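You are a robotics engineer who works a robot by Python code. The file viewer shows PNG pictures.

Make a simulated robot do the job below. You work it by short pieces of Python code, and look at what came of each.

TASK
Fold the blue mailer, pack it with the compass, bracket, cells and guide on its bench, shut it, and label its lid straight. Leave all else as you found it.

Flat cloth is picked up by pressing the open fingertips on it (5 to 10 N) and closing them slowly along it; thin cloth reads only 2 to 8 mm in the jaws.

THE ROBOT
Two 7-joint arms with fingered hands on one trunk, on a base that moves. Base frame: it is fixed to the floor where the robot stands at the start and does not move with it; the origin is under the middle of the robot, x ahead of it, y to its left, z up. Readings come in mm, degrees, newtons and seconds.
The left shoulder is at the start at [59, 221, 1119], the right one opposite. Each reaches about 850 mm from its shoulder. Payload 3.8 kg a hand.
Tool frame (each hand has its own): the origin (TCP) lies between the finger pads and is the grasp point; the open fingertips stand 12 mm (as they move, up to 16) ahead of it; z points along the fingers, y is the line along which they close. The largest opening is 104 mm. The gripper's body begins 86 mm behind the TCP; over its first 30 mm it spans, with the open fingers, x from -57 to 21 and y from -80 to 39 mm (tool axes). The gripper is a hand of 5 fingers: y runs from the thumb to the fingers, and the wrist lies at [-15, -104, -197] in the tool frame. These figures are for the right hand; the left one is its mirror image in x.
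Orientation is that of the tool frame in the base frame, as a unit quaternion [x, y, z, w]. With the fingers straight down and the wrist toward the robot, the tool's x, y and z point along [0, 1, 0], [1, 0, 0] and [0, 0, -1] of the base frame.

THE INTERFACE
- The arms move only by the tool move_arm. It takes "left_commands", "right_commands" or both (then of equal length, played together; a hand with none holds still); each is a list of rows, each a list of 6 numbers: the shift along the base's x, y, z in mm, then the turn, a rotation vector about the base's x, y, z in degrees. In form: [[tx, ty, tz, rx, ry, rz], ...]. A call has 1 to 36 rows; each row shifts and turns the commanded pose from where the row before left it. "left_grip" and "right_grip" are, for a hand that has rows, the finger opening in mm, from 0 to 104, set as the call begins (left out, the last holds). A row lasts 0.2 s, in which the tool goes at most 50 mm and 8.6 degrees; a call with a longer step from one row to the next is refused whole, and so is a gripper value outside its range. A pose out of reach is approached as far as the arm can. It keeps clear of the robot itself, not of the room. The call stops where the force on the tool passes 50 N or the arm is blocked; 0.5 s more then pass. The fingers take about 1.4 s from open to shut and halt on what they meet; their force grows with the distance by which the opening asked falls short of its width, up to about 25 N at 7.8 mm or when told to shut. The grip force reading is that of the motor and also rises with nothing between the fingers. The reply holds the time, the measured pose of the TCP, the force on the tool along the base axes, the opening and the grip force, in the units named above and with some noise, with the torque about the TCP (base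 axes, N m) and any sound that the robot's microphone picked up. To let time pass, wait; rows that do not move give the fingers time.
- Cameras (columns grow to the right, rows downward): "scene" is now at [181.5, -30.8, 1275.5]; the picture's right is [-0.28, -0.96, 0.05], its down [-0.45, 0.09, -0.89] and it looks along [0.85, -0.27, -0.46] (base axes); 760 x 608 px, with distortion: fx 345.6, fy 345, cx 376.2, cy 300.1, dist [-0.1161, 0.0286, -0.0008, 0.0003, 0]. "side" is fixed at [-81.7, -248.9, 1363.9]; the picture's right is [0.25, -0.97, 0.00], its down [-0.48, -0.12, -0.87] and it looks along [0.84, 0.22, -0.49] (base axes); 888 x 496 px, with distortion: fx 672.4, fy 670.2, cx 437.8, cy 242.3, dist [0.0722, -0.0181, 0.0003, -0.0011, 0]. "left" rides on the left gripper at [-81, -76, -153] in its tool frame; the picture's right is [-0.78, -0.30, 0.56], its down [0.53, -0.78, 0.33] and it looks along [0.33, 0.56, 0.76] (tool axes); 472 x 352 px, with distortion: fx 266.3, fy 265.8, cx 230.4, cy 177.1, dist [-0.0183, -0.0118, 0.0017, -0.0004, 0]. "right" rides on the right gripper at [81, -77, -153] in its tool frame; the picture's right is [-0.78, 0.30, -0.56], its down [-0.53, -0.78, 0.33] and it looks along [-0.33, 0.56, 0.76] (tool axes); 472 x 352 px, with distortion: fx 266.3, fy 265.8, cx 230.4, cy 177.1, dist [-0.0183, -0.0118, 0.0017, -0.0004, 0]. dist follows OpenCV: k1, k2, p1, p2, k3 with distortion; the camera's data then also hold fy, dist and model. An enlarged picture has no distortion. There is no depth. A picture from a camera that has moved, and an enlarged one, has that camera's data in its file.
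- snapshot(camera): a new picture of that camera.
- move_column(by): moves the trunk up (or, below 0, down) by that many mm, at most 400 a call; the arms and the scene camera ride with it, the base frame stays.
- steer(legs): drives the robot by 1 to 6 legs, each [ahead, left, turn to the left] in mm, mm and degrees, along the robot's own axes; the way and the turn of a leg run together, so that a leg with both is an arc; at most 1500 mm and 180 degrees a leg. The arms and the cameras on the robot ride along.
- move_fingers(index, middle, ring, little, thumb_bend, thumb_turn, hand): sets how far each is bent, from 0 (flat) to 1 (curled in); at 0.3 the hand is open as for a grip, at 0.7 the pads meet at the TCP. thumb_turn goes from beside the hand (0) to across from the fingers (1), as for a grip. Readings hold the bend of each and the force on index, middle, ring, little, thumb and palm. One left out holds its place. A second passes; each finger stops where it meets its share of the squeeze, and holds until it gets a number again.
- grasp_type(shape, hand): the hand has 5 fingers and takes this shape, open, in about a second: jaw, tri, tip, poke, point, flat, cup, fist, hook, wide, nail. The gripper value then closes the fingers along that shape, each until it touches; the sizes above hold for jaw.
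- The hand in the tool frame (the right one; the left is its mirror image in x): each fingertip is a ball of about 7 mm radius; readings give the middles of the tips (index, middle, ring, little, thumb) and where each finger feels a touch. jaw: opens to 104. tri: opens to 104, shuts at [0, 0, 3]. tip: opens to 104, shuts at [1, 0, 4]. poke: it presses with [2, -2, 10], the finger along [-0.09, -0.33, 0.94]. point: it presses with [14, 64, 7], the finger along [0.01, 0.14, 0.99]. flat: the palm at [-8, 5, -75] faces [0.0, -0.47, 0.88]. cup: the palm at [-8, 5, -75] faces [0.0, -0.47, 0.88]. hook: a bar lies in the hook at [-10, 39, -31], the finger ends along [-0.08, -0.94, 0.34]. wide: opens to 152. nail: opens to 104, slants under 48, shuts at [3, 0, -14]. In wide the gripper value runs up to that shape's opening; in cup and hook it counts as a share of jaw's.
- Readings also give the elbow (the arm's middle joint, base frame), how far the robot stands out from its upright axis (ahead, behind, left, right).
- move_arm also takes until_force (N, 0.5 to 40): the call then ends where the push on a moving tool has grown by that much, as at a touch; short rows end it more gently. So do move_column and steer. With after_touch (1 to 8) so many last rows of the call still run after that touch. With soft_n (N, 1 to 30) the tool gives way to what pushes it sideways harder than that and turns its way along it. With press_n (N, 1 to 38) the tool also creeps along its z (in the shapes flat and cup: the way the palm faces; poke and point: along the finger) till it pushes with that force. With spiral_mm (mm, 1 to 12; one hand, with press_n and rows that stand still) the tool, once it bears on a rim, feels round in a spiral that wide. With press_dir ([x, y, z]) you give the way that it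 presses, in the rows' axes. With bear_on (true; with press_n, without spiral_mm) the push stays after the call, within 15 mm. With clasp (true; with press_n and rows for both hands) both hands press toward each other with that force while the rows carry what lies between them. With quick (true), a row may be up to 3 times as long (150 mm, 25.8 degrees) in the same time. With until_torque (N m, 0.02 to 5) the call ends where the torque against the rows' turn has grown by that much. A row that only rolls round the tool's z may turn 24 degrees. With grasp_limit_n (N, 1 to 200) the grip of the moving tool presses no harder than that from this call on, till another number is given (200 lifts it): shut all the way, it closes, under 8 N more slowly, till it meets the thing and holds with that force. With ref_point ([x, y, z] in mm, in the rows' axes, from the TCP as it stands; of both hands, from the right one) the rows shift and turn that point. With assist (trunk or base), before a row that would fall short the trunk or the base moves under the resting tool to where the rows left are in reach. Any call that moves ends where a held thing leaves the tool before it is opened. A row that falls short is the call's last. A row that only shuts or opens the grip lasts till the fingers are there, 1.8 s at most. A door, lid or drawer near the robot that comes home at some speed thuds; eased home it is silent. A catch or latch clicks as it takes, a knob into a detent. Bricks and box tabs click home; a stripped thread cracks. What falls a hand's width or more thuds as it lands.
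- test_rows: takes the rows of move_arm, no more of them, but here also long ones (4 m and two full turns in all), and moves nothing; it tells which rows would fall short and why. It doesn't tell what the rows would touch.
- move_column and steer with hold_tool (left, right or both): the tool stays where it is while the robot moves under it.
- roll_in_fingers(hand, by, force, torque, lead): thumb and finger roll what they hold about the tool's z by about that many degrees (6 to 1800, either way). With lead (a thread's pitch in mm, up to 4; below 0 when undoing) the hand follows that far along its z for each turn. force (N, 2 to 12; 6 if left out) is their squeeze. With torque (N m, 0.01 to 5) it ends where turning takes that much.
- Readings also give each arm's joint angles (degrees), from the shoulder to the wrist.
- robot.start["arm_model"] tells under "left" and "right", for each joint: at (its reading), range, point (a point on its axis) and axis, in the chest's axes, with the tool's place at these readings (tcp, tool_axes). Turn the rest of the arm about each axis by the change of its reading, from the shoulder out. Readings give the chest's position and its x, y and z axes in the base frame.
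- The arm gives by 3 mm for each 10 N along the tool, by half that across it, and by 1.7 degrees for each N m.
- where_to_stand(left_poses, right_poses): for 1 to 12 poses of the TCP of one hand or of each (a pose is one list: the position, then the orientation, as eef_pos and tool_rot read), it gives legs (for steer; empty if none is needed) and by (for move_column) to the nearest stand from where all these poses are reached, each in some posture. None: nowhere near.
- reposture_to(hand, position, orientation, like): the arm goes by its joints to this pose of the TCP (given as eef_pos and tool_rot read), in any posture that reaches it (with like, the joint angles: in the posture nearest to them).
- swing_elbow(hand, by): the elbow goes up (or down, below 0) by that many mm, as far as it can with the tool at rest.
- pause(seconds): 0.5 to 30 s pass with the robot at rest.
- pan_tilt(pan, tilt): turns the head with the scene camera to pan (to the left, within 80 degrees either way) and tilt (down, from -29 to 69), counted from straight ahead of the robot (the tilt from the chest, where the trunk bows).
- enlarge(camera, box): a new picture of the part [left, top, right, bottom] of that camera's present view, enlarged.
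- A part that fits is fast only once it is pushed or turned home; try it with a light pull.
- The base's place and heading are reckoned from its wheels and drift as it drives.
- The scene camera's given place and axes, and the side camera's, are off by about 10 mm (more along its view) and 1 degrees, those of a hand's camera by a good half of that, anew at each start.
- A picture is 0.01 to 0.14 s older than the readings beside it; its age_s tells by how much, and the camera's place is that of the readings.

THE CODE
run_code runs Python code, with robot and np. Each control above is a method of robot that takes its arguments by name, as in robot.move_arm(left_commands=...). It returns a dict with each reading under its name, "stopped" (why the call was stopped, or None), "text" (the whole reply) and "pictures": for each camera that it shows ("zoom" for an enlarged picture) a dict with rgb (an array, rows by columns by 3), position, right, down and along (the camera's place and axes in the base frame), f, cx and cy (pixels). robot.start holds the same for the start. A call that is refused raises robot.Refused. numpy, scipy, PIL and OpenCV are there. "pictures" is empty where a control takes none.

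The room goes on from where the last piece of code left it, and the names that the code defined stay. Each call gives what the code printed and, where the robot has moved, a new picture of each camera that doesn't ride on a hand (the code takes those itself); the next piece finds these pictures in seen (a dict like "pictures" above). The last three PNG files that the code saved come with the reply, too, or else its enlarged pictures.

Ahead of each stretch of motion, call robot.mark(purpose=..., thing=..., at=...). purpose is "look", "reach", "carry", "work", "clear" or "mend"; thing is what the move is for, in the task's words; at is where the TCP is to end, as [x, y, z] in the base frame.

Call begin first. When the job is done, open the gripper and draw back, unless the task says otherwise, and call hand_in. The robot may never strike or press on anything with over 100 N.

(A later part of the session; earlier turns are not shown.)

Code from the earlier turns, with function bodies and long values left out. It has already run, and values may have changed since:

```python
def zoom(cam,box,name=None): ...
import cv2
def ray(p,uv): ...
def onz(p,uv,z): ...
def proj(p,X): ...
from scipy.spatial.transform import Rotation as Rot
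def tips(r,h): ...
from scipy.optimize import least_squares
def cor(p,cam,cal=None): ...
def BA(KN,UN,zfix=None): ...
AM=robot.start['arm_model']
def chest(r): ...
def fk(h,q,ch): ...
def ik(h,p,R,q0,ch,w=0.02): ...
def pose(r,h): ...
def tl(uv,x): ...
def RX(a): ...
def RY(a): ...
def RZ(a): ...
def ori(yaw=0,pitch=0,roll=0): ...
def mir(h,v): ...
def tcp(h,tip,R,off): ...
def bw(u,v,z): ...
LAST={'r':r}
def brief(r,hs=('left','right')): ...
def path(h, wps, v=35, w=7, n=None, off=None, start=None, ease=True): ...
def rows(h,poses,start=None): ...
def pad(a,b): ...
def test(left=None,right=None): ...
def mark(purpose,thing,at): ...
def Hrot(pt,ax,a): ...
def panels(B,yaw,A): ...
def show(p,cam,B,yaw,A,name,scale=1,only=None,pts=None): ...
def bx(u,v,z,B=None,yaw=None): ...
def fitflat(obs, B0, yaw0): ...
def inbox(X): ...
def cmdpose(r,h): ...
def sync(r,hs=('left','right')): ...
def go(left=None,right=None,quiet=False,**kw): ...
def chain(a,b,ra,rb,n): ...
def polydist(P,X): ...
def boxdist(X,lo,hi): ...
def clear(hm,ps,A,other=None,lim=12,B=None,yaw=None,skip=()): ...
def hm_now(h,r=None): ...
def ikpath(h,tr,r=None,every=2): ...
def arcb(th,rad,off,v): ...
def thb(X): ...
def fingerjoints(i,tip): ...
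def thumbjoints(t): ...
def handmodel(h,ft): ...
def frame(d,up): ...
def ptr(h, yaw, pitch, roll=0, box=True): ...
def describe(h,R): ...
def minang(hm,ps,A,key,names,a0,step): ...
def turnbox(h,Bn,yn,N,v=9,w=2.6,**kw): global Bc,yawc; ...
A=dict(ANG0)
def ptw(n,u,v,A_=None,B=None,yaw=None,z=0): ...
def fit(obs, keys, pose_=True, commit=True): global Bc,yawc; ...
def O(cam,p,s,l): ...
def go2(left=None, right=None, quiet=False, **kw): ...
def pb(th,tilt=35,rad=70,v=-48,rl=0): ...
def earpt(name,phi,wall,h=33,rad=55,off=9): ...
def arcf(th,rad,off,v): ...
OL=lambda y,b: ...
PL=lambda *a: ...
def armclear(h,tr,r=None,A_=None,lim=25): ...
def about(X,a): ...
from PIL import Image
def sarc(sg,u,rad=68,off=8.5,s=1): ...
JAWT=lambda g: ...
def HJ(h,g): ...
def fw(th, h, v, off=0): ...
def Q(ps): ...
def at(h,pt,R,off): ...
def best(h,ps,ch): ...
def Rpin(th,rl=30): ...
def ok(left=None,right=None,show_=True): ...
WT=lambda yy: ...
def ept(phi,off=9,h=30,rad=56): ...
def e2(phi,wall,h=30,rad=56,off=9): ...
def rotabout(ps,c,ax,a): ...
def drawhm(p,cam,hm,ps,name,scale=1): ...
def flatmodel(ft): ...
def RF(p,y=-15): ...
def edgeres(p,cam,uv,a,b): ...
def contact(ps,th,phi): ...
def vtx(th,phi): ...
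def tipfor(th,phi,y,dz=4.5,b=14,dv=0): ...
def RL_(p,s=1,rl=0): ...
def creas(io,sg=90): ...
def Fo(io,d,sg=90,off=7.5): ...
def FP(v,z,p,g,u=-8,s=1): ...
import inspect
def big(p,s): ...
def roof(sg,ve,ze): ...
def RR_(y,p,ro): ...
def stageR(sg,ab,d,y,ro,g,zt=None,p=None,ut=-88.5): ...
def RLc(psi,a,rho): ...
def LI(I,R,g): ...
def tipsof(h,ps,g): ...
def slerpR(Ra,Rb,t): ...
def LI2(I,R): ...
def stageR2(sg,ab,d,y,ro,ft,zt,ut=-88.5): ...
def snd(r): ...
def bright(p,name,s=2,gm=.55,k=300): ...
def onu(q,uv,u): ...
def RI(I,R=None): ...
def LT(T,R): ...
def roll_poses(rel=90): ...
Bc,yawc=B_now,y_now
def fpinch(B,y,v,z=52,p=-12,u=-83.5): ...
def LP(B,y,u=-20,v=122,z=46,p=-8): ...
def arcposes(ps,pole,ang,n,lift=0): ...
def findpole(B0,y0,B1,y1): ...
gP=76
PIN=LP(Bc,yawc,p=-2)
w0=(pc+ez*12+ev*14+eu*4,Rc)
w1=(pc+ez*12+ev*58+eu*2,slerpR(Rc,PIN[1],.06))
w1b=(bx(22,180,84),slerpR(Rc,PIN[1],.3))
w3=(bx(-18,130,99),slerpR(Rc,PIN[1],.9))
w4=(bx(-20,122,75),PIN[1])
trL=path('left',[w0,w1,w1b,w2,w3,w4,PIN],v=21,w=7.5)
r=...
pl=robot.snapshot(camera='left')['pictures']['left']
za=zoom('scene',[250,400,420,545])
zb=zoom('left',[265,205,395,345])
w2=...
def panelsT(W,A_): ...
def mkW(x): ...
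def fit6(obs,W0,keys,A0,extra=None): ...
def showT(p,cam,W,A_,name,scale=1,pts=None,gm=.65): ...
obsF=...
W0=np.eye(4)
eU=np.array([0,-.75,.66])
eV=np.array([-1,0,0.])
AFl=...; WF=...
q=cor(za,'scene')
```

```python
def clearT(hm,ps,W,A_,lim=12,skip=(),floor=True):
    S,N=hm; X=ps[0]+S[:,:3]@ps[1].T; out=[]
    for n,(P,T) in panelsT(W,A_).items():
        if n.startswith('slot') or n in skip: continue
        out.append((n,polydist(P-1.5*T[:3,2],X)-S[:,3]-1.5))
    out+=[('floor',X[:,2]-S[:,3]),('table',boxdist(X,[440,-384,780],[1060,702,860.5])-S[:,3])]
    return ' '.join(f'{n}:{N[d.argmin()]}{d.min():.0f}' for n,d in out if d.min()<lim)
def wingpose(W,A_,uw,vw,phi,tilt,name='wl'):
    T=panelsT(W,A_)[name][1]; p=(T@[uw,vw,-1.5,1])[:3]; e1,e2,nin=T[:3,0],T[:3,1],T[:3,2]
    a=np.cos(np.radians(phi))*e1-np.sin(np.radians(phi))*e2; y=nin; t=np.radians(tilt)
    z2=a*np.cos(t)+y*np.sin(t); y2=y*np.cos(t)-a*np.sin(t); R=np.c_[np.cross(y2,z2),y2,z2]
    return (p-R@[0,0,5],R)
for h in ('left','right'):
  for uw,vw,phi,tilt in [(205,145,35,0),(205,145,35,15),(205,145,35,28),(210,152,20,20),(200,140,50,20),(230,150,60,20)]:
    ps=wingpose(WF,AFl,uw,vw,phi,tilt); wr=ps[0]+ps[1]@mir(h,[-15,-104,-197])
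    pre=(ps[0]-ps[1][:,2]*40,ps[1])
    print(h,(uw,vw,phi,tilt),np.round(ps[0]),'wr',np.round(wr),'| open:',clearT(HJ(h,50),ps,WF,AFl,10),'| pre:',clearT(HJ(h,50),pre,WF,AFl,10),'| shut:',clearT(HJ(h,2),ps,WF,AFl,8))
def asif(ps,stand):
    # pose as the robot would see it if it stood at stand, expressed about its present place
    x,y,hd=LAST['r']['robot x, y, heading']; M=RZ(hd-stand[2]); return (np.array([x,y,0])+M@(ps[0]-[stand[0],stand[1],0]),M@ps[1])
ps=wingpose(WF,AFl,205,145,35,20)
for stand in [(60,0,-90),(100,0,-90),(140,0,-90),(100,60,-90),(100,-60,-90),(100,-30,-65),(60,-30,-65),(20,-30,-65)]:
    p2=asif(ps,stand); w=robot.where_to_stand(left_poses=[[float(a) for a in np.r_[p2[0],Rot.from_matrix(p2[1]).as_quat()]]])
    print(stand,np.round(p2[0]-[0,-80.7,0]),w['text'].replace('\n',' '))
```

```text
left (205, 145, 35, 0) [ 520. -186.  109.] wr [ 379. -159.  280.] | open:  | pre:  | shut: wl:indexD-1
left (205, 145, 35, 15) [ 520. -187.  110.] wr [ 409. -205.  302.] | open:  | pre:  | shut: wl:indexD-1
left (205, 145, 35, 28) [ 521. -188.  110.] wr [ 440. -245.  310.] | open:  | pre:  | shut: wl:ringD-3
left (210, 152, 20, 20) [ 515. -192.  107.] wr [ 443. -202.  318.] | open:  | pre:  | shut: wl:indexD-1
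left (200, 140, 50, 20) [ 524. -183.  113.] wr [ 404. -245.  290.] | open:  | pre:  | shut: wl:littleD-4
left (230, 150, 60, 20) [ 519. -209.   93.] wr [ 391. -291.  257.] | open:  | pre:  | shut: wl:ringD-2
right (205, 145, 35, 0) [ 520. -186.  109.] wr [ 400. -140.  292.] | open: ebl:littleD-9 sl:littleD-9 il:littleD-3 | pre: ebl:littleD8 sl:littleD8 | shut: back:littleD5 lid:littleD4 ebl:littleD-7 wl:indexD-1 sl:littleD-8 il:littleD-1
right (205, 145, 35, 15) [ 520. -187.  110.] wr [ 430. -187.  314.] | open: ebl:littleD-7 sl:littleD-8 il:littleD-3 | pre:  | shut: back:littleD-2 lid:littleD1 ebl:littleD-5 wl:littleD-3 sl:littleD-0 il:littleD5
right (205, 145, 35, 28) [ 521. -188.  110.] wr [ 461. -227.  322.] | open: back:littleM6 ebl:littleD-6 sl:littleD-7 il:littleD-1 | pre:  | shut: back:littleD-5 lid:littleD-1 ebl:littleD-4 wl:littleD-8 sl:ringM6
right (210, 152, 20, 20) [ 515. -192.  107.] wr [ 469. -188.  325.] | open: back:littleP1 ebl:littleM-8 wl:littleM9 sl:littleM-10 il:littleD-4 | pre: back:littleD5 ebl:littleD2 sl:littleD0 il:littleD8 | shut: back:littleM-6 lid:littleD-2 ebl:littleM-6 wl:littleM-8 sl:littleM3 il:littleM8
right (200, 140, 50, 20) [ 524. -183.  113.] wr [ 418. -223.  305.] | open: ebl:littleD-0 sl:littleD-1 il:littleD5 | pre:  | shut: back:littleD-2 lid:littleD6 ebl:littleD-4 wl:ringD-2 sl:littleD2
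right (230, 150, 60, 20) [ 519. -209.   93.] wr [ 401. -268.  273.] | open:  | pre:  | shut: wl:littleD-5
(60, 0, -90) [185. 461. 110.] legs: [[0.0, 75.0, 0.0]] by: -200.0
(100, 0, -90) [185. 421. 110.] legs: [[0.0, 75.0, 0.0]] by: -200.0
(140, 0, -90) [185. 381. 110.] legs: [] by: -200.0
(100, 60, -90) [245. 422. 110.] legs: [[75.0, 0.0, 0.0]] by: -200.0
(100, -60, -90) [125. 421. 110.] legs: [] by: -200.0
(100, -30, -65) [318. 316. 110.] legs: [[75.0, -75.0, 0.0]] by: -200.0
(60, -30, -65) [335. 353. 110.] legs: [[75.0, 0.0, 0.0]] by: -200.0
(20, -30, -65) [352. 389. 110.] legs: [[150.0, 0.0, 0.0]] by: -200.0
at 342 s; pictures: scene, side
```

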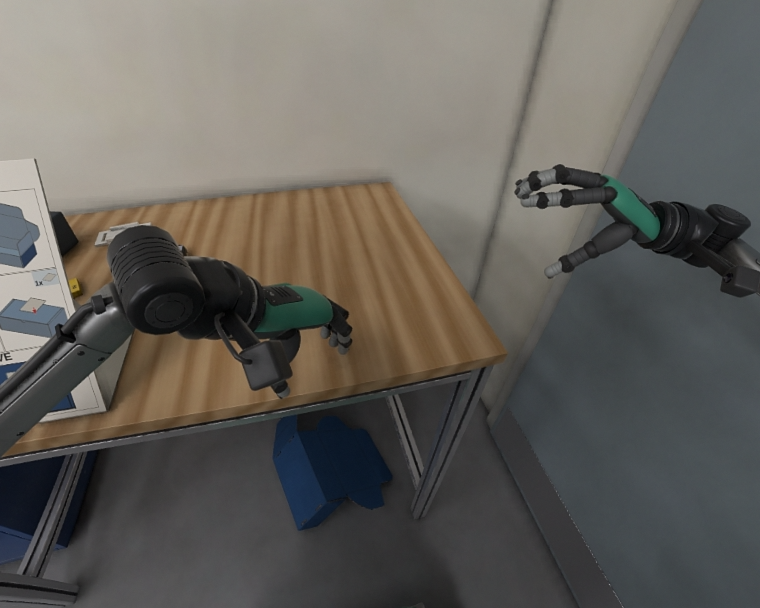

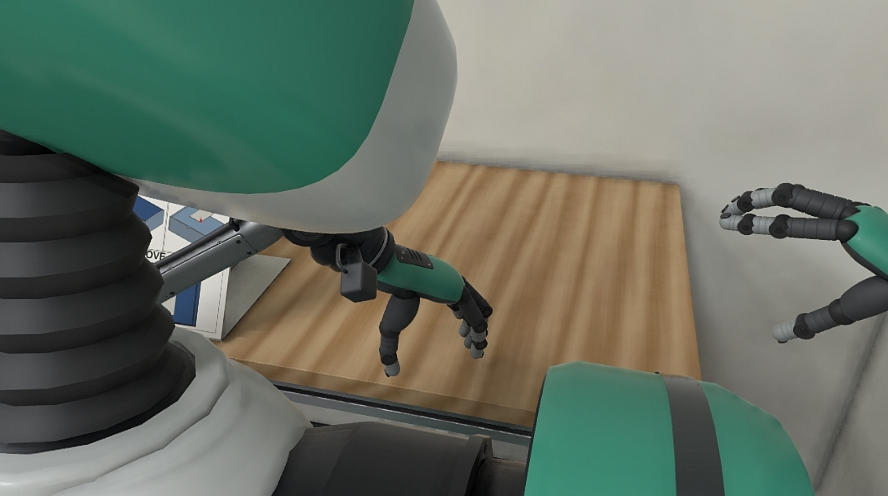

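```python
s=robot.start
print({k:s[k] for k in ('stands out','left_eef_pos','left_tool_rot','right_eef_pos','right_tool_rot','left_joint angles','right_joint angles','chest position','chest axes','trunk travel left (down, up)')})
r=LAST['r']; ch=chest(r); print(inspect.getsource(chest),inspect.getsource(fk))
pr=robot.snapshot(camera='right')['pictures']['right']; pl=robot.snapshot(camera='left')['pictures']['left']
Image.fromarray(np.hstack([big(pl,1.7),big(pr,1.7)])).save('c.png')
G=wingpose(WF,AFl,208,149,25,16); print(np.round(G[0]),np.round(G[0]+G[1]@mir('left',[-15,-104,-197])),np.round(G[1],2))
Gr=asif(G,(100,-55,-90)); pre=(Gr[0]+[0,-40,270],Gr[1])
rng=np.random.default_rng(0); lo,hi=np.array(AM['left']['range']).T
sol=[]
for k in range(25):
    q,ep,er=ik('left',pre[0],pre[1],np.r_[rng.uniform(-30,40),rng.uniform(0,30),rng.uniform(-100,100),50,rng.uniform(-150,150),rng.uniform(-40,40),rng.uniform(-150,150)],ch)
    if ep<1 and er<1: sol.append(q); print(np.round(q),np.round(fk('left',q,ch)[2][3]-[0,-80.7,0]))
```

```text
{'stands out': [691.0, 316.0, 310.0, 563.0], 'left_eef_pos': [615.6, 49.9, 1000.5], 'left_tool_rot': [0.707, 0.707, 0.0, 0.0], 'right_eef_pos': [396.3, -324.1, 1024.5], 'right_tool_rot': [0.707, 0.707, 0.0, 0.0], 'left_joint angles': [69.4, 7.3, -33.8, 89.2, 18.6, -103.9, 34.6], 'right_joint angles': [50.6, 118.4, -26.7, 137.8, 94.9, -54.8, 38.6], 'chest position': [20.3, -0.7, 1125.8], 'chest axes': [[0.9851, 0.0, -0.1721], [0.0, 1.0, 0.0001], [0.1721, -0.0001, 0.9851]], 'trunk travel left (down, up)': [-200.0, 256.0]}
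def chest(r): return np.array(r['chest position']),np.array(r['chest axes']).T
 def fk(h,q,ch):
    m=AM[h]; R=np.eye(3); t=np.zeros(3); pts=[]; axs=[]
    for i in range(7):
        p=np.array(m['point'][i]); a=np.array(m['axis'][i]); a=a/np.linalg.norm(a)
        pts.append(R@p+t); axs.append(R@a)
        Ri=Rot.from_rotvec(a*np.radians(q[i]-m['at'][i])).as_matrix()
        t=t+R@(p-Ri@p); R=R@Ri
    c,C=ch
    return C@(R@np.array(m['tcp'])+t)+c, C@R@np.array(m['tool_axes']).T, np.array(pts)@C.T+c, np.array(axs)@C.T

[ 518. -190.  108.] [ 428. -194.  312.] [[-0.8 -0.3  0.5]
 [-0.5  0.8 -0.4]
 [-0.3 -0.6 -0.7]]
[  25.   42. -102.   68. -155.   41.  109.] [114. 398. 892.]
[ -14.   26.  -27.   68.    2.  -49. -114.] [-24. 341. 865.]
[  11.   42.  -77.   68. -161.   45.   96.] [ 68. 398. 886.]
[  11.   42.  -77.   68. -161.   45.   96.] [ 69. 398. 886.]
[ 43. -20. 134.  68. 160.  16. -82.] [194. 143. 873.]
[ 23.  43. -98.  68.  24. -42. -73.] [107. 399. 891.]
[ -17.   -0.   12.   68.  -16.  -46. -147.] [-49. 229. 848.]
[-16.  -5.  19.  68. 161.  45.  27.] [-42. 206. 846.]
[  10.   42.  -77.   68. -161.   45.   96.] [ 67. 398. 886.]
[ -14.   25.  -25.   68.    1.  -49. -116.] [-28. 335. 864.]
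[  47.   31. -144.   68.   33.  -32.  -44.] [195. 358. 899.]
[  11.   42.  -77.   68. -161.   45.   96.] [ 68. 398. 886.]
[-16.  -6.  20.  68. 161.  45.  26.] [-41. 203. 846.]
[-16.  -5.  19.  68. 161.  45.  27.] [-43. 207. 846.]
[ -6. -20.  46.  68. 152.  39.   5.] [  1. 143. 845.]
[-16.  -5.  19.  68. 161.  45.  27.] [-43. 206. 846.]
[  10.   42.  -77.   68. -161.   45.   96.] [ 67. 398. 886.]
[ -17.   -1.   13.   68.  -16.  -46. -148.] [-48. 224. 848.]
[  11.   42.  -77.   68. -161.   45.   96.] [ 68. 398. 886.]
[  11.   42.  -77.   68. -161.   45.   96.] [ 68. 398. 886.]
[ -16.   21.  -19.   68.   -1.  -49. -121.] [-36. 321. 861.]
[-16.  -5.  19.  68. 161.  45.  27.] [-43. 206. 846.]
at 345 s; pictures: c.png
```

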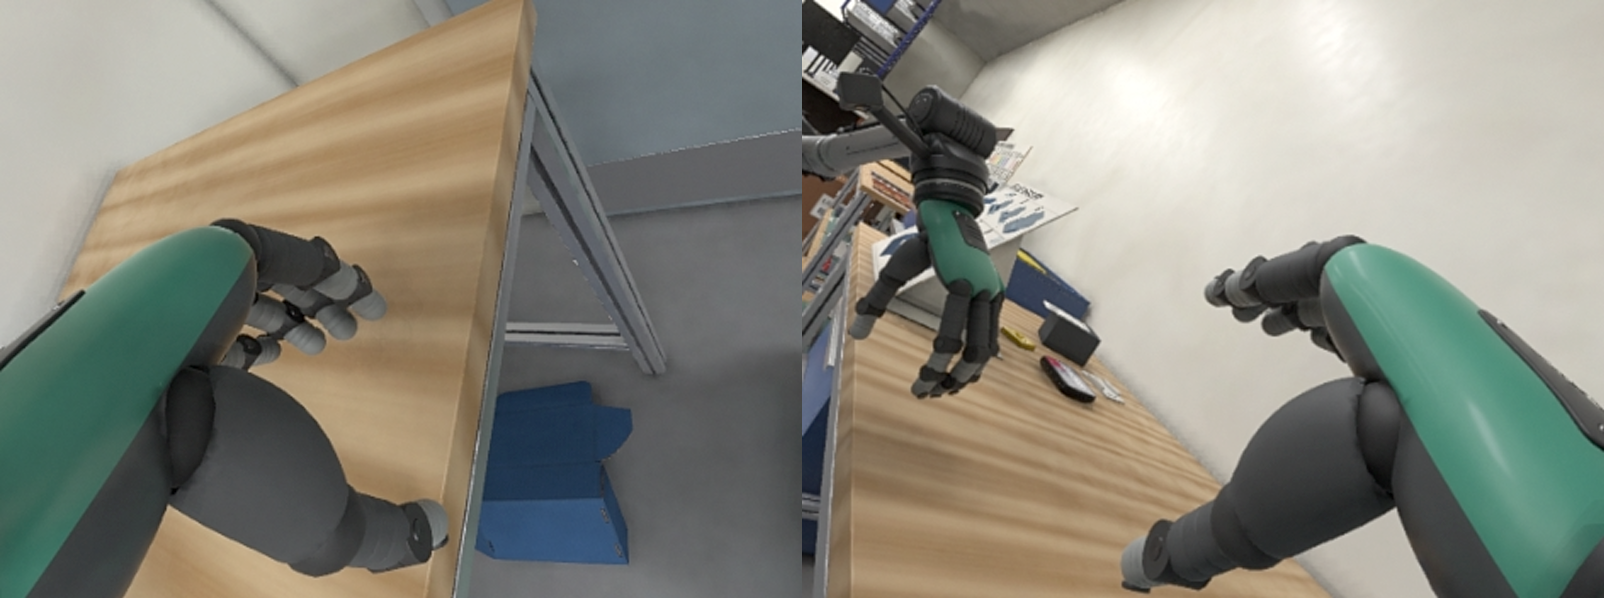

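```python
r=LAST['r']; sync(r)
TK=(np.array([430,-340,985.]),ori(25,-10))
tr=path('right',[TK],v=25,w=7)
ikpath('right',tr,every=3)
if ok(right=tr):
    mark('mend','mailer on the floor',G[0])
    r=go2(right=tr,right_grip=40)
    J=fk('right',np.array(r['right_joint angles']),chest(r))[2]; print('radii',np.round(np.hypot(J[:,0],J[:,1]+80.7)),r['stands out'])
    J=fk('left',np.array(r['left_joint angles']),chest(r))[2]; print('radii',np.round(np.hypot(J[:,0],J[:,1]+80.7)),np.round(J[:,2]))
```

```text
0 [  5.  71.  11.  93. 161. -68. -83.] 0.0 elb [  82. -577. 1028.]
   3 [-18.  68.  37. 112. 139. -53. -59.] 0.0 elb [  37. -577. 1027.]
   6 [-31.  69.  51. 127. 108. -47. -24.] 0.0 elb [  19. -581. 1046.]
   9 [-34.  76.  55. 137.  83. -56.  12.] 0.0 elb [  40. -589. 1077.]
   10 [-34.  78.  56. 138.  80. -58.  17.] 0.0 elb [  47. -591. 1084.]
11 rows: every row is in reach
t 350.1 stopped: None
  left [449.8, -107.2, 903.4] F [0.1, 0.1, 0.2] M [0.0, 0.03, 0.01] gap 74.3 gf 0.1 ff [0.0, 0.0, 0.0, 0.1, 0.1, 0.0] elb [272. 265. 957.]
  right [428.8, -339.9, 984.7] F [-0.2, -0.4, 0.7] M [-0.02, 0.04, -0.01] gap 40.6 gf 0.0 ff [0.1, 0.1, 0.0, 0.1, 0.0, 0.0] elb [  44. -590. 1082.]
  extra {"right joints allow a turn about the tool's z of": [20.0, -200.0]}
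radii [161. 226. 307. 511. 489. 453. 467.] [520.0, 316.0, 410.0, 583.0]
radii [166. 231. 290. 438. 420. 405. 421.] [1119. 1119. 1068.  956.  993. 1097. 1054.]
at 350 s; pictures: scene, side
```

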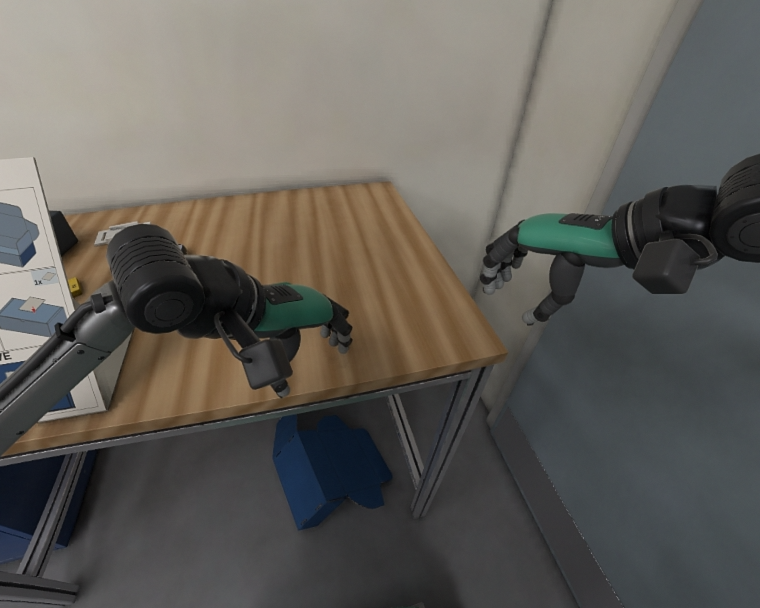

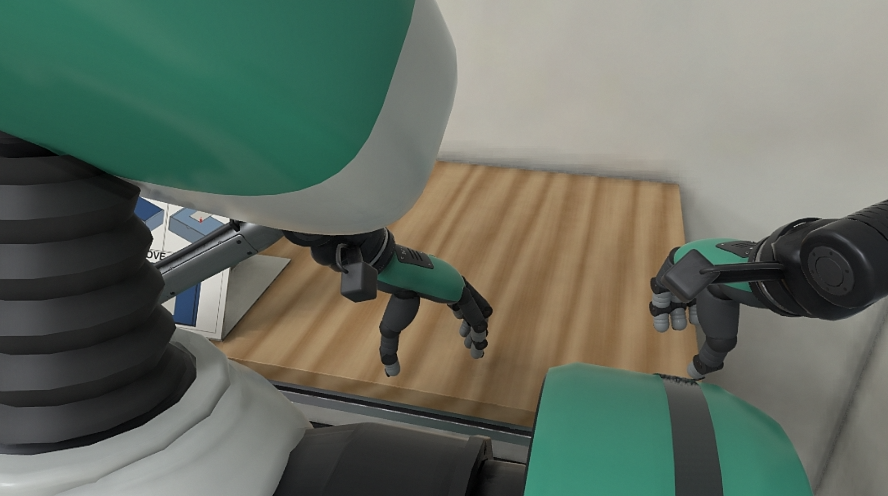

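```python
mark('look','room behind the robot',pose(LAST['r'],'right')[0])
r=robot.pan_tilt(pan=-80,tilt=30); LAST['r']=r
p=robot.snapshot(camera='scene')['pictures']['scene']; q=cor(p,'scene'); print(np.round(q['position']))
im=big(p,1.5)
for x in range(-1400,401,200):
    for y in range(-700,1,200):
        X=np.array([x,y,0.])
        if (X-q['position'])@q['along']>200:
            c=(X-q['position'])@np.array([q['right'],q['down'],q['along']]).T
            if np.abs(c[:2]/c[2]).max()<1.4:
                u=proj(q,X)*1.5; cv2.circle(im,(int(u[0]),int(u[1])),3,(255,255,0),-1); cv2.putText(im,f'{x},{y}',(int(u[0])+4,int(u[1])),0,.38,(255,255,0),1)
Image.fromarray(im).save('a.png')
```

```text
[  94. -193. 1265.]
at 352 s; pictures: scene, side, a.png
```

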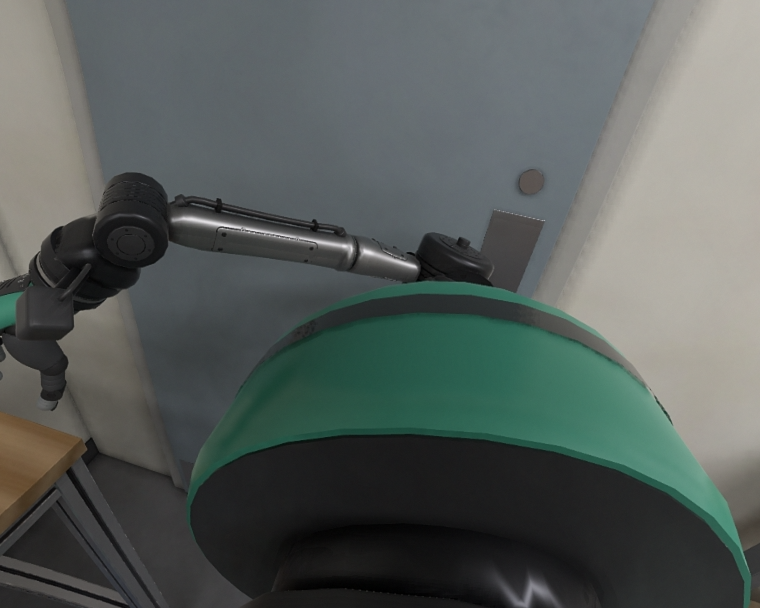

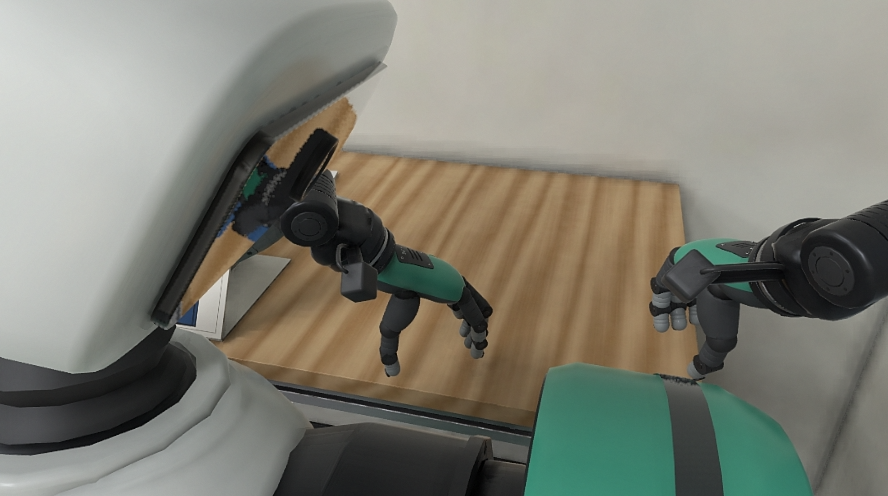

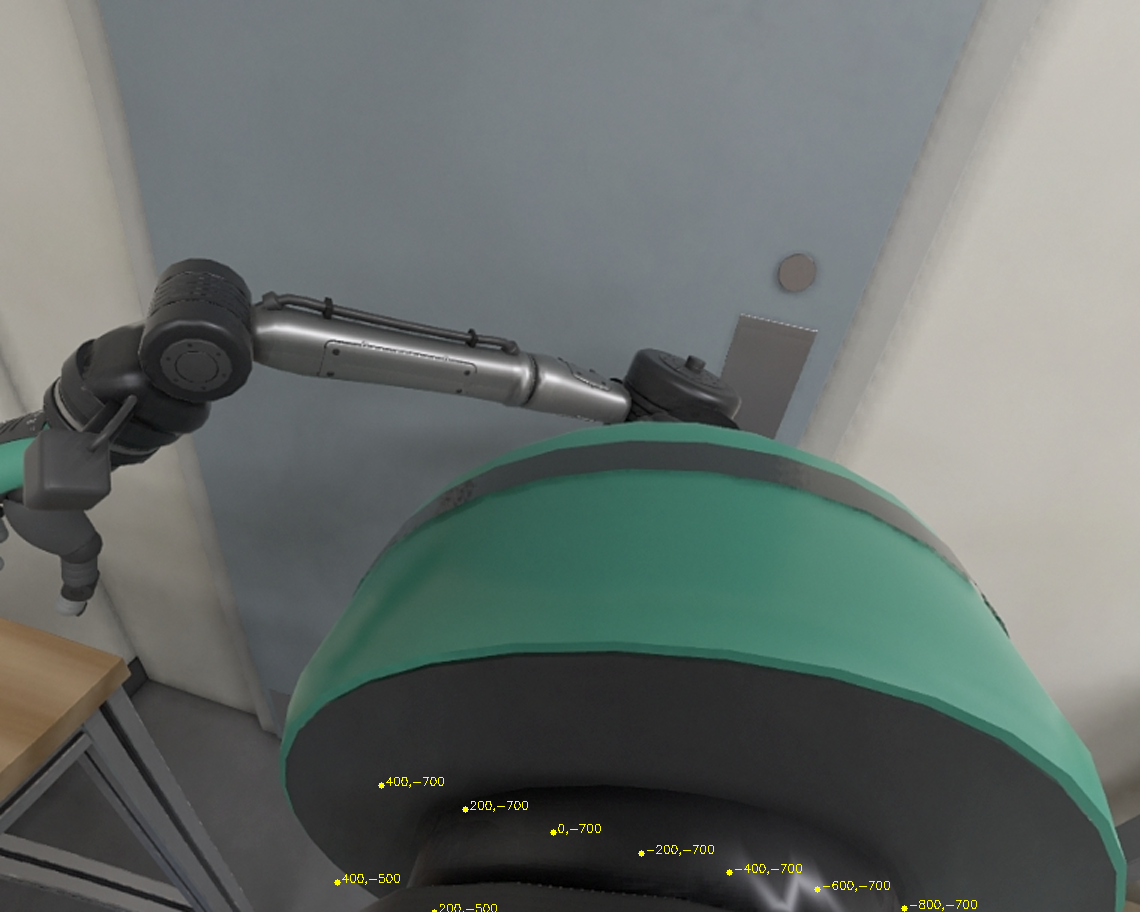

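```python
mark('mend','mailer on the floor',G[0])
r=robot.steer(legs=[[0,0,-45]]); sync(r); brief(r); print(r['robot x, y, heading'])
def floorgrid(name,xs,ys,z=0,s=1.5):
    p=robot.snapshot(camera='scene')['pictures']['scene']; q=cor(p,'scene'); im=big(p,s)
    for x in xs:
        for y in ys:
            X=np.array([x,y,z]); c=(X-q['position'])@np.array([q['right'],q['down'],q['along']]).T
            if c[2]>200 and np.abs(c[:2]/c[2]).max()<1.4:
                u=proj(q,X)*s; cv2.circle(im,(int(u[0]),int(u[1])),3,(255,255,0),-1); cv2.putText(im,f'{x},{y}',(int(u[0])+4,int(u[1])),0,.38,(255,255,0),1)
    Image.fromarray(im).save(name); return p
p=floorgrid('a.png',range(-2000,401,400),range(-700,501,300))
```

```text
t 354.4 stopped: None
  left [300.8, -415.6, 903.8] F [0.5, 0.3, -0.2] M [-0.02, 0.05, -0.01] gap 74.3 gf 0.1 ff [0.0, 0.0, 0.0, 0.1, 0.0, 0.1] elb [434. -27. 958.]
  right [121.5, -566.2, 985.0] F [-0.9, -0.6, -0.2] M [0.02, -0.01, 0.0] gap 40.4 gf 0.0 ff [0.0, 0.0, 0.1, 0.0, 0.1, 0.1] elb [-330. -472. 1082.]
[0.1, -77.5, -44.5]
at 354 s; pictures: scene, side, a.png
```

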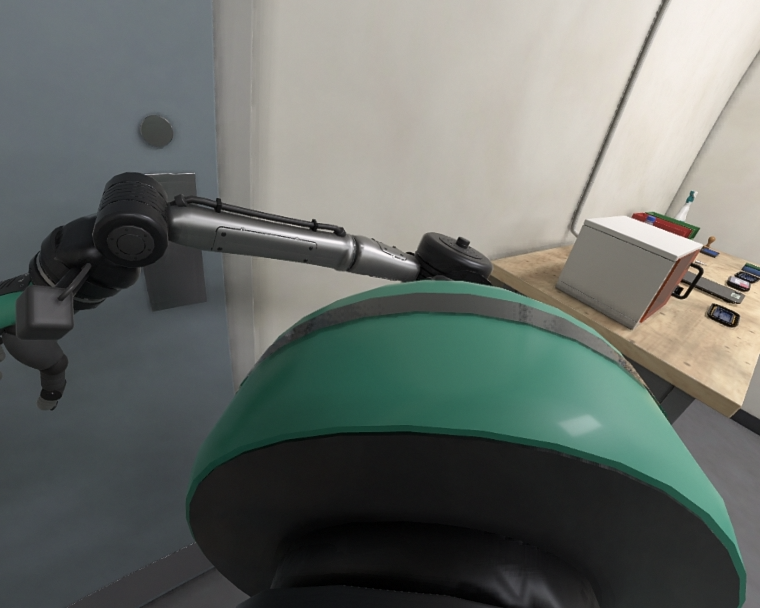

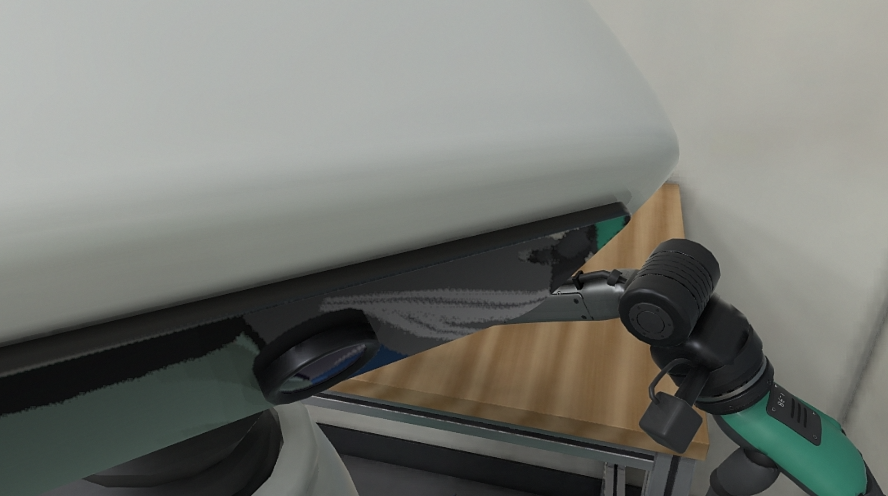

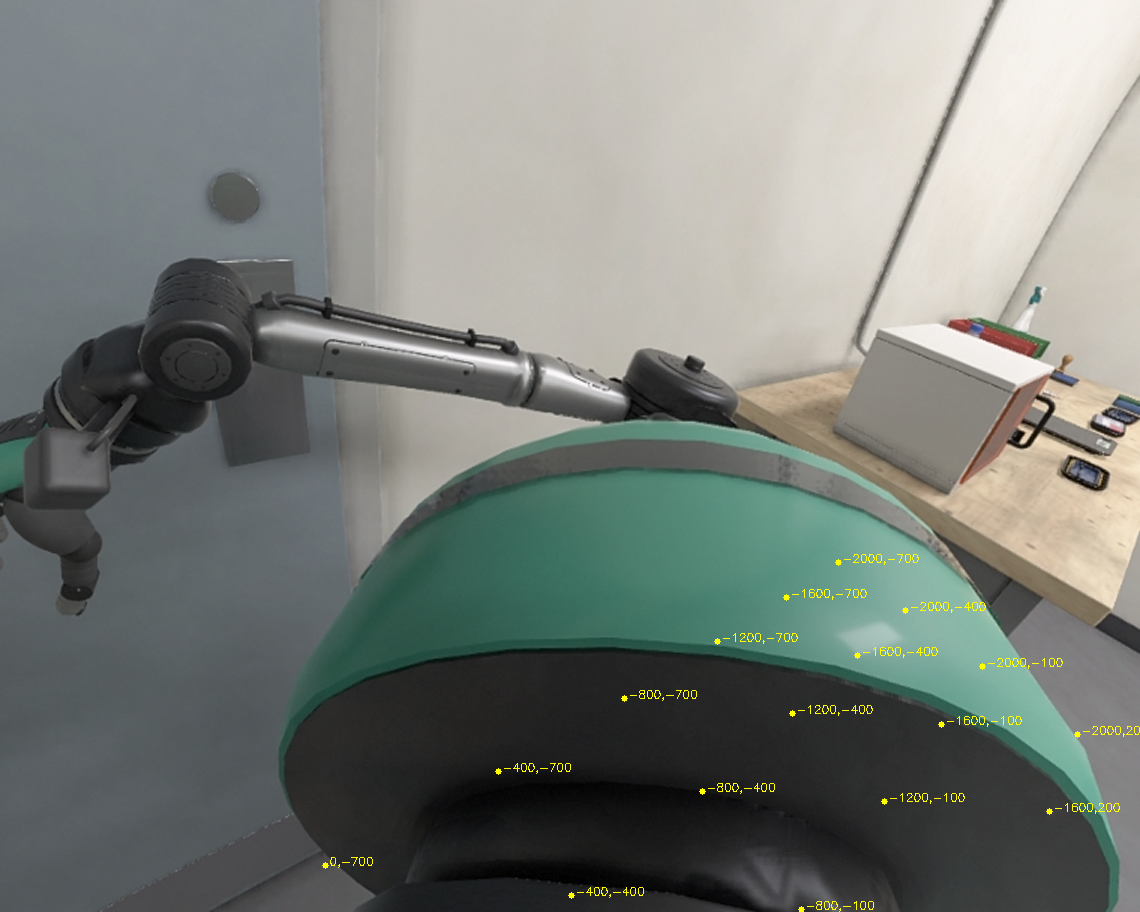

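```python
q=cor(p,'scene')
for z in (760,800,860,900,940):
    print(z,np.round(onz(q,[(737/1.5,393/1.5),(1113/1.5,602/1.5),(838/1.5,430/1.5),(950/1.5,490/1.5)],z)).tolist())
print(np.round(onz(q,[(105/1.5,910/1.5),(290/1.5,850/1.5),(215/1.5,905/1.5)],0)))
```

```text
760 [[-1210.0, -954.0, 760.0], [-1240.0, -70.0, 760.0], [-1324.0, -701.0, 760.0], [-1335.0, -408.0, 760.0]]
800 [[-1115.0, -896.0, 800.0], [-1143.0, -82.0, 800.0], [-1220.0, -664.0, 800.0], [-1230.0, -394.0, 800.0]]
860 [[-973.0, -810.0, 860.0], [-997.0, -101.0, 860.0], [-1065.0, -607.0, 860.0], [-1073.0, -372.0, 860.0]]
900 [[-878.0, -752.0, 900.0], [-900.0, -113.0, 900.0], [-961.0, -570.0, 900.0], [-968.0, -358.0, 900.0]]
940 [[-784.0, -695.0, 940.0], [-803.0, -126.0, 940.0], [-857.0, -532.0, 940.0], [-864.0, -343.0, 940.0]]
[[ 354. -826.    0.]
 [  54. -763.    0.]
 [ 193. -736.    0.]]
at 354 s; pictures: none, as the robot has not moved
```

```python
r=robot.steer(legs=[[0,0,-45.5]]); sync(r); brief(r); print(r['robot x, y, heading'])
ch=chest(r); X,Y,H=r['robot x, y, heading']
q0=np.array(r['left_joint angles']); print(q0)
PRE=(G[0]+np.array([X-100,Y+55,0])+[-25,0,255],G[1]); print(np.round(PRE[0]))
q1,ep,er=ik('left',PRE[0],PRE[1],np.array([-10,22,-22,60,0,-45,-116.]),ch); print(np.round(q1),ep,er)
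hm=HJ('left',60)
for t in np.linspace(0,1,11):
    q=q0+(q1-q0)*t; p_,R_,J,_=fk('left',q,ch); Xs=p_+hm[0][:,:3]@R_.T
    arm=np.array(chain(J[3],J[5],45,35,9)+chain(J[1],J[3],60,60,6))
    print(round(t,1),np.round(p_),'elb',np.round(J[3]),'hand-bench',round((boxdist(Xs,[440,-384,0],[1060,702,860.5])-hm[0][:,3]).min()),'arm-bench',round((boxdist(arm[:,:3],[440,-384,780],[1060,702,860.5])-arm[:,3]).min()),'wall',round((Xs[:,1]+735-hm[0][:,3]).min()))
```

```text
t 356.8 stopped: None
  left [-28.9, -528.5, 903.2] F [-0.3, -0.5, 0.3] M [0.02, -0.04, 0.01] gap 74.3 gf 0.0 ff [0.0, 0.1, 0.0, 0.0, 0.1, 0.0] elb [ 343. -352.  958.]
  right [-263.3, -506.8, 984.8] F [0.2, 0.7, 0.7] M [0.0, -0.04, -0.01] gap 40.4 gf 0.1 ff [0.0, 0.0, 0.0, 0.0, 0.0, 0.0] elb [-511. -119. 1083.]
[1.6, -79.0, -89.9]
[ 58.4  28.7 -51.4 117.9  53.3 -79.7  12.1]
[ 394. -214.  363.]
[ -12.   24.  -23.   61.    2.  -45. -120.] 0.0005371969810283666 0.0005173929648036795
0.0 [ -31. -528.  903.] elb [ 339. -351.  957.] hand-bench 403 arm-bench 79 wall 144
0.1 [  -7. -561.  854.] elb [ 338. -330.  932.] hand-bench 378 arm-bench 65 wall 112
0.2 [  25. -584.  796.] elb [ 337. -307.  910.] hand-bench 348 arm-bench 55 wall 91
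0.3 [  65. -594.  731.] elb [ 335. -281.  891.] hand-bench 316 arm-bench 49 wall 84
0.4 [ 110. -587.  662.] elb [ 334. -253.  875.] hand-bench 284 arm-bench 47 wall 93
0.5 [ 159. -563.  594.] elb [ 333. -224.  863.] hand-bench 250 arm-bench 47 wall 120
0.6 [ 210. -522.  529.] elb [ 332. -193.  854.] hand-bench 210 arm-bench 48 wall 166
0.7 [ 261. -465.  472.] elb [ 331. -160.  849.] hand-bench 158 arm-bench 49 wall 232
0.8 [ 309. -394.  423.] elb [ 330. -128.  848.] hand-bench 99 arm-bench 50 wall 305
0.9 [ 354. -309.  386.] elb [329. -95. 851.] hand-bench 57 arm-bench 51 wall 379
1.0 [ 394. -214.  363.] elb [328. -63. 857.] hand-bench 16 arm-bench 52 wall 464
at 357 s; pictures: scene, side
```

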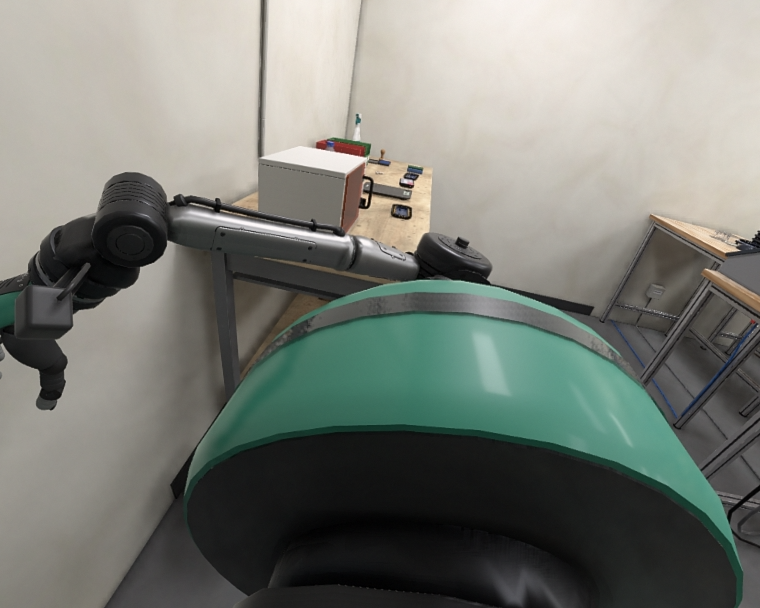

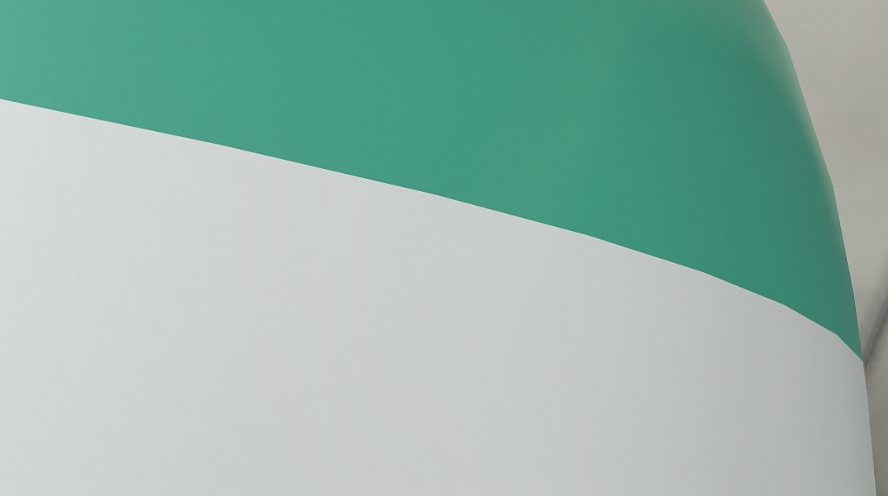

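```python
q1,ep,er=ik('left',PRE[0],PRE[1],np.array([-16,17,-10,60,-6,-45,-128.]),ch); print(np.round(q1),ep,er,np.round(fk('left',q1,ch)[2][3]))
mark('mend','mailer on the floor',G[0])
try:
    r=robot.reposture_to(hand='left',position=[float(a) for a in PRE[0]],orientation=[float(a) for a in Rot.from_matrix(PRE[1]).as_quat()],like=[float(a) for a in q1])
    sync(r); brief(r); print(r['left_joint angles'],r['stands out'])
    r=robot.pan_tilt(pan=55,tilt=55); LAST['r']=r
except robot.Refused as e: print('refused',e)
pl=robot.snapshot(camera='left')['pictures']['left']; showT(pl,'left',WF,AFl,'a.png',2.5)
p=robot.snapshot(camera='scene')['pictures']['scene']; showT(p,'scene',WF,AFl,'b.png',1.5)
```

```text
[ -14.   17.  -10.   61.   -3.  -45. -130.] 0.000242239178735644 0.00033419766129357025 [298. -50. 851.]
t 360.6 stopped: None
  left [394.3, -213.1, 362.6] F [-0.1, 0.5, -0.1] M [-0.03, -0.02, 0.02] gap 74.3 gf 0.0 ff [0.0, 0.1, 0.0, 0.0, 0.0, 0.0] elb [306. -54. 852.]
  right [-263.8, -506.5, 984.5] F [0.5, -0.1, 0.5] M [0.01, 0.04, 0.04] gap 40.4 gf 0.0 ff [0.0, 0.0, 0.0, 0.0, 0.0, 0.0] elb [-512. -120. 1082.]
[-13.9, 18.0, -12.6, 61.3, -2.0, -45.4, -127.6] [490.0, 390.0, 420.0, 583.0]
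at 363 s; pictures: scene, side, a.png, b.png
```

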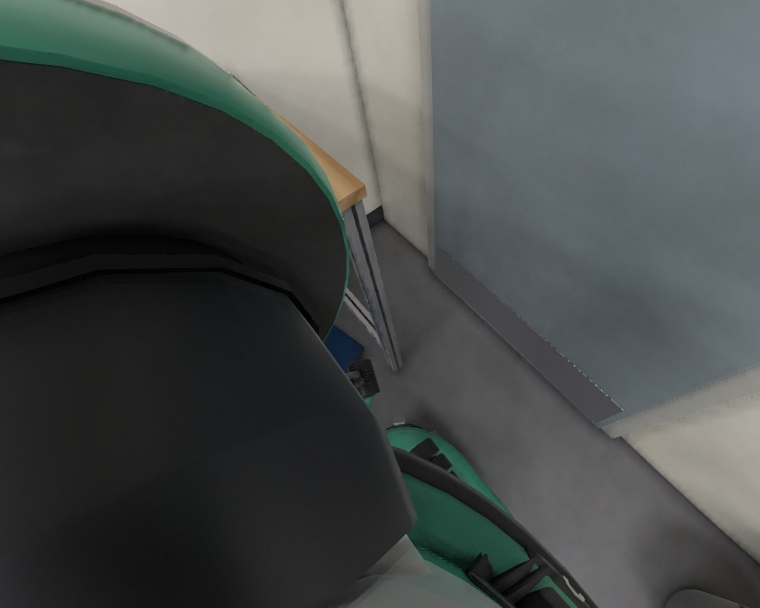

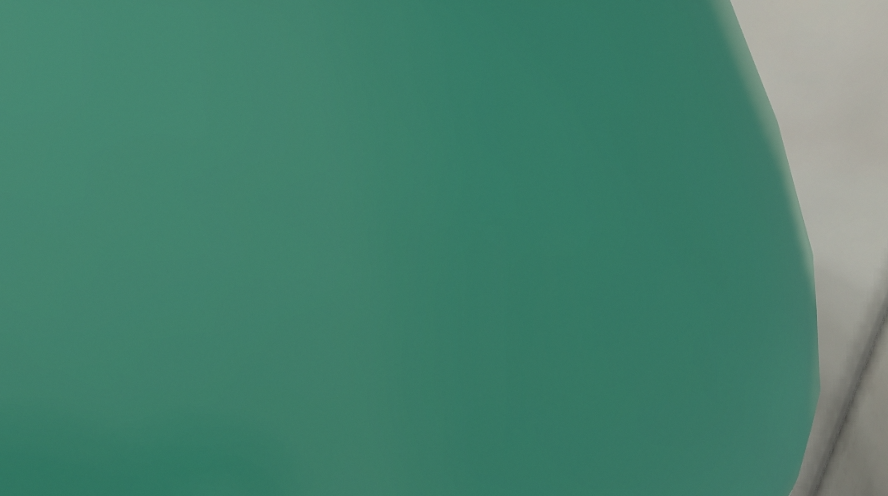

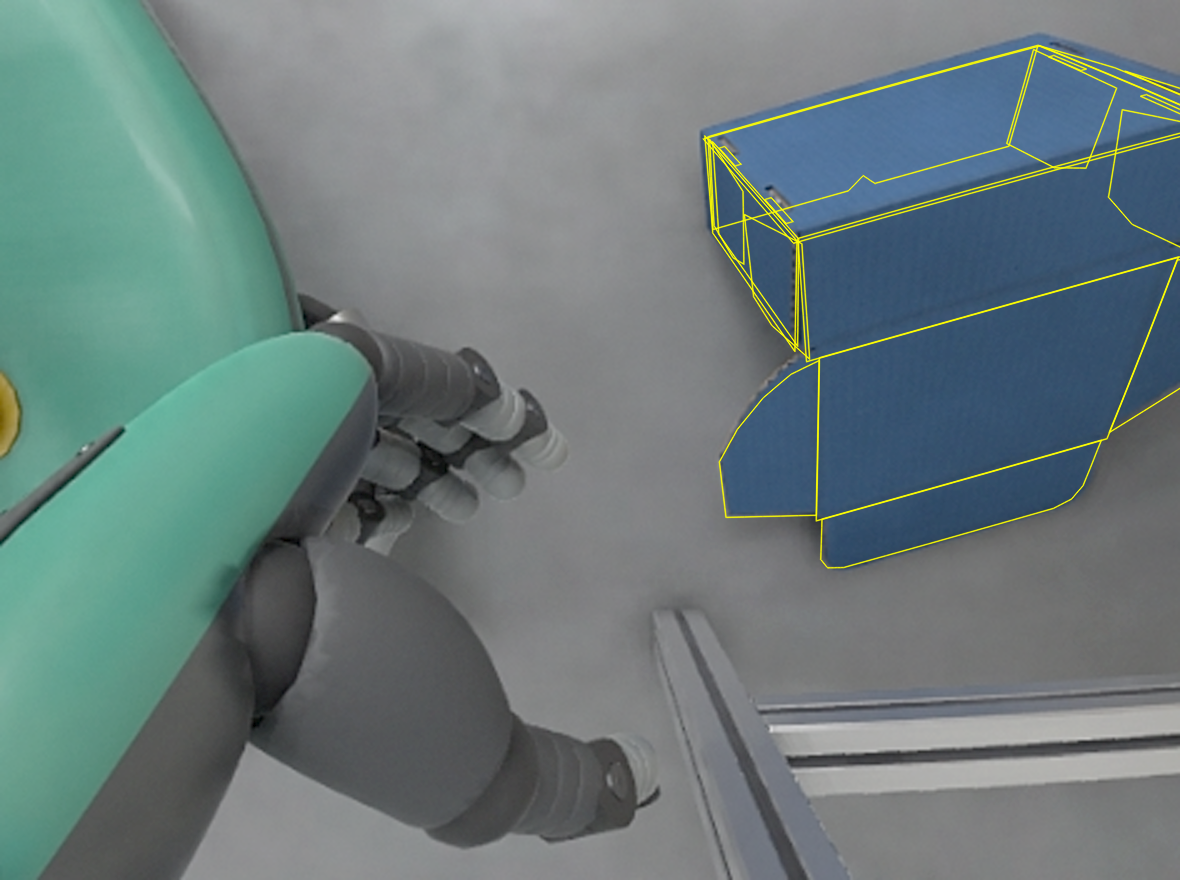

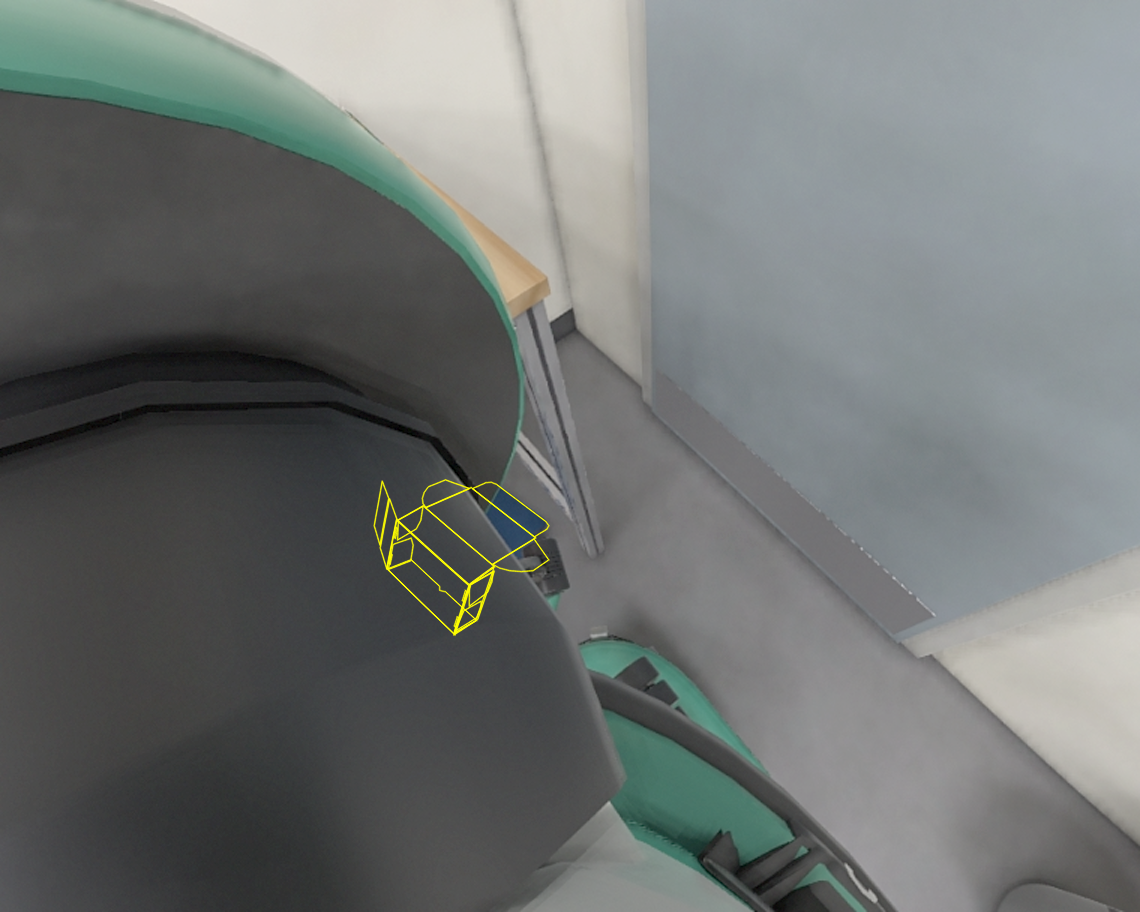

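```python
r=robot.move_column(by=-200); sync(r); brief(r); print(r['chest position'],r['chest axes'],r['trunk travel left (down, up)'],r['stands out'],r['left_joint angles'])
ch=chest(r); print(np.round(fk('left',np.array(r['left_joint angles']),ch)[2]))
pl2=robot.snapshot(camera='left')['pictures']['left']; showT(pl2,'left',WF,AFl,'a.png',2.5)
```

```text
t 366.3 stopped: None
  left [394.5, -214.5, 163.7] F [0.4, 0.5, -0.2] M [0.02, -0.01, -0.01] gap 74.3 gf 0.0 ff [0.0, 0.0, 0.1, 0.0, 0.1, 0.1] elb [ 393. -108.  666.]
  right [-264.2, -529.4, 676.6] F [-0.3, -0.1, -0.5] M [-0.02, 0.02, 0.02] gap 40.4 gf 0.1 ff [0.0, 0.0, 0.0, 0.0, 0.0, 0.1] elb [-496. -184.  770.]
  extra {'the right hand was carried 22.0 mm aside': ''}
[-0.4, -196.2, 889.3] [[-0.0009, -0.8588, -0.5123], [1.0, -0.0011, 0.0], [-0.0006, -0.5123, 0.8588]] [0.0, 456.0] [521.0, 390.0, 471.0, 570.0] [-6.2, 39.5, -33.8, 81.9, 0.3, -46.4, -98.2]
[[ 152. -231.  869.]
 [ 221. -231.  869.]
 [ 277. -190.  815.]
 [ 394. -109.  666.]
 [ 379. -133.  561.]
 [ 304. -218.  369.]
 [ 319. -211.  316.]]
at 366 s; pictures: scene, side, a.png
```

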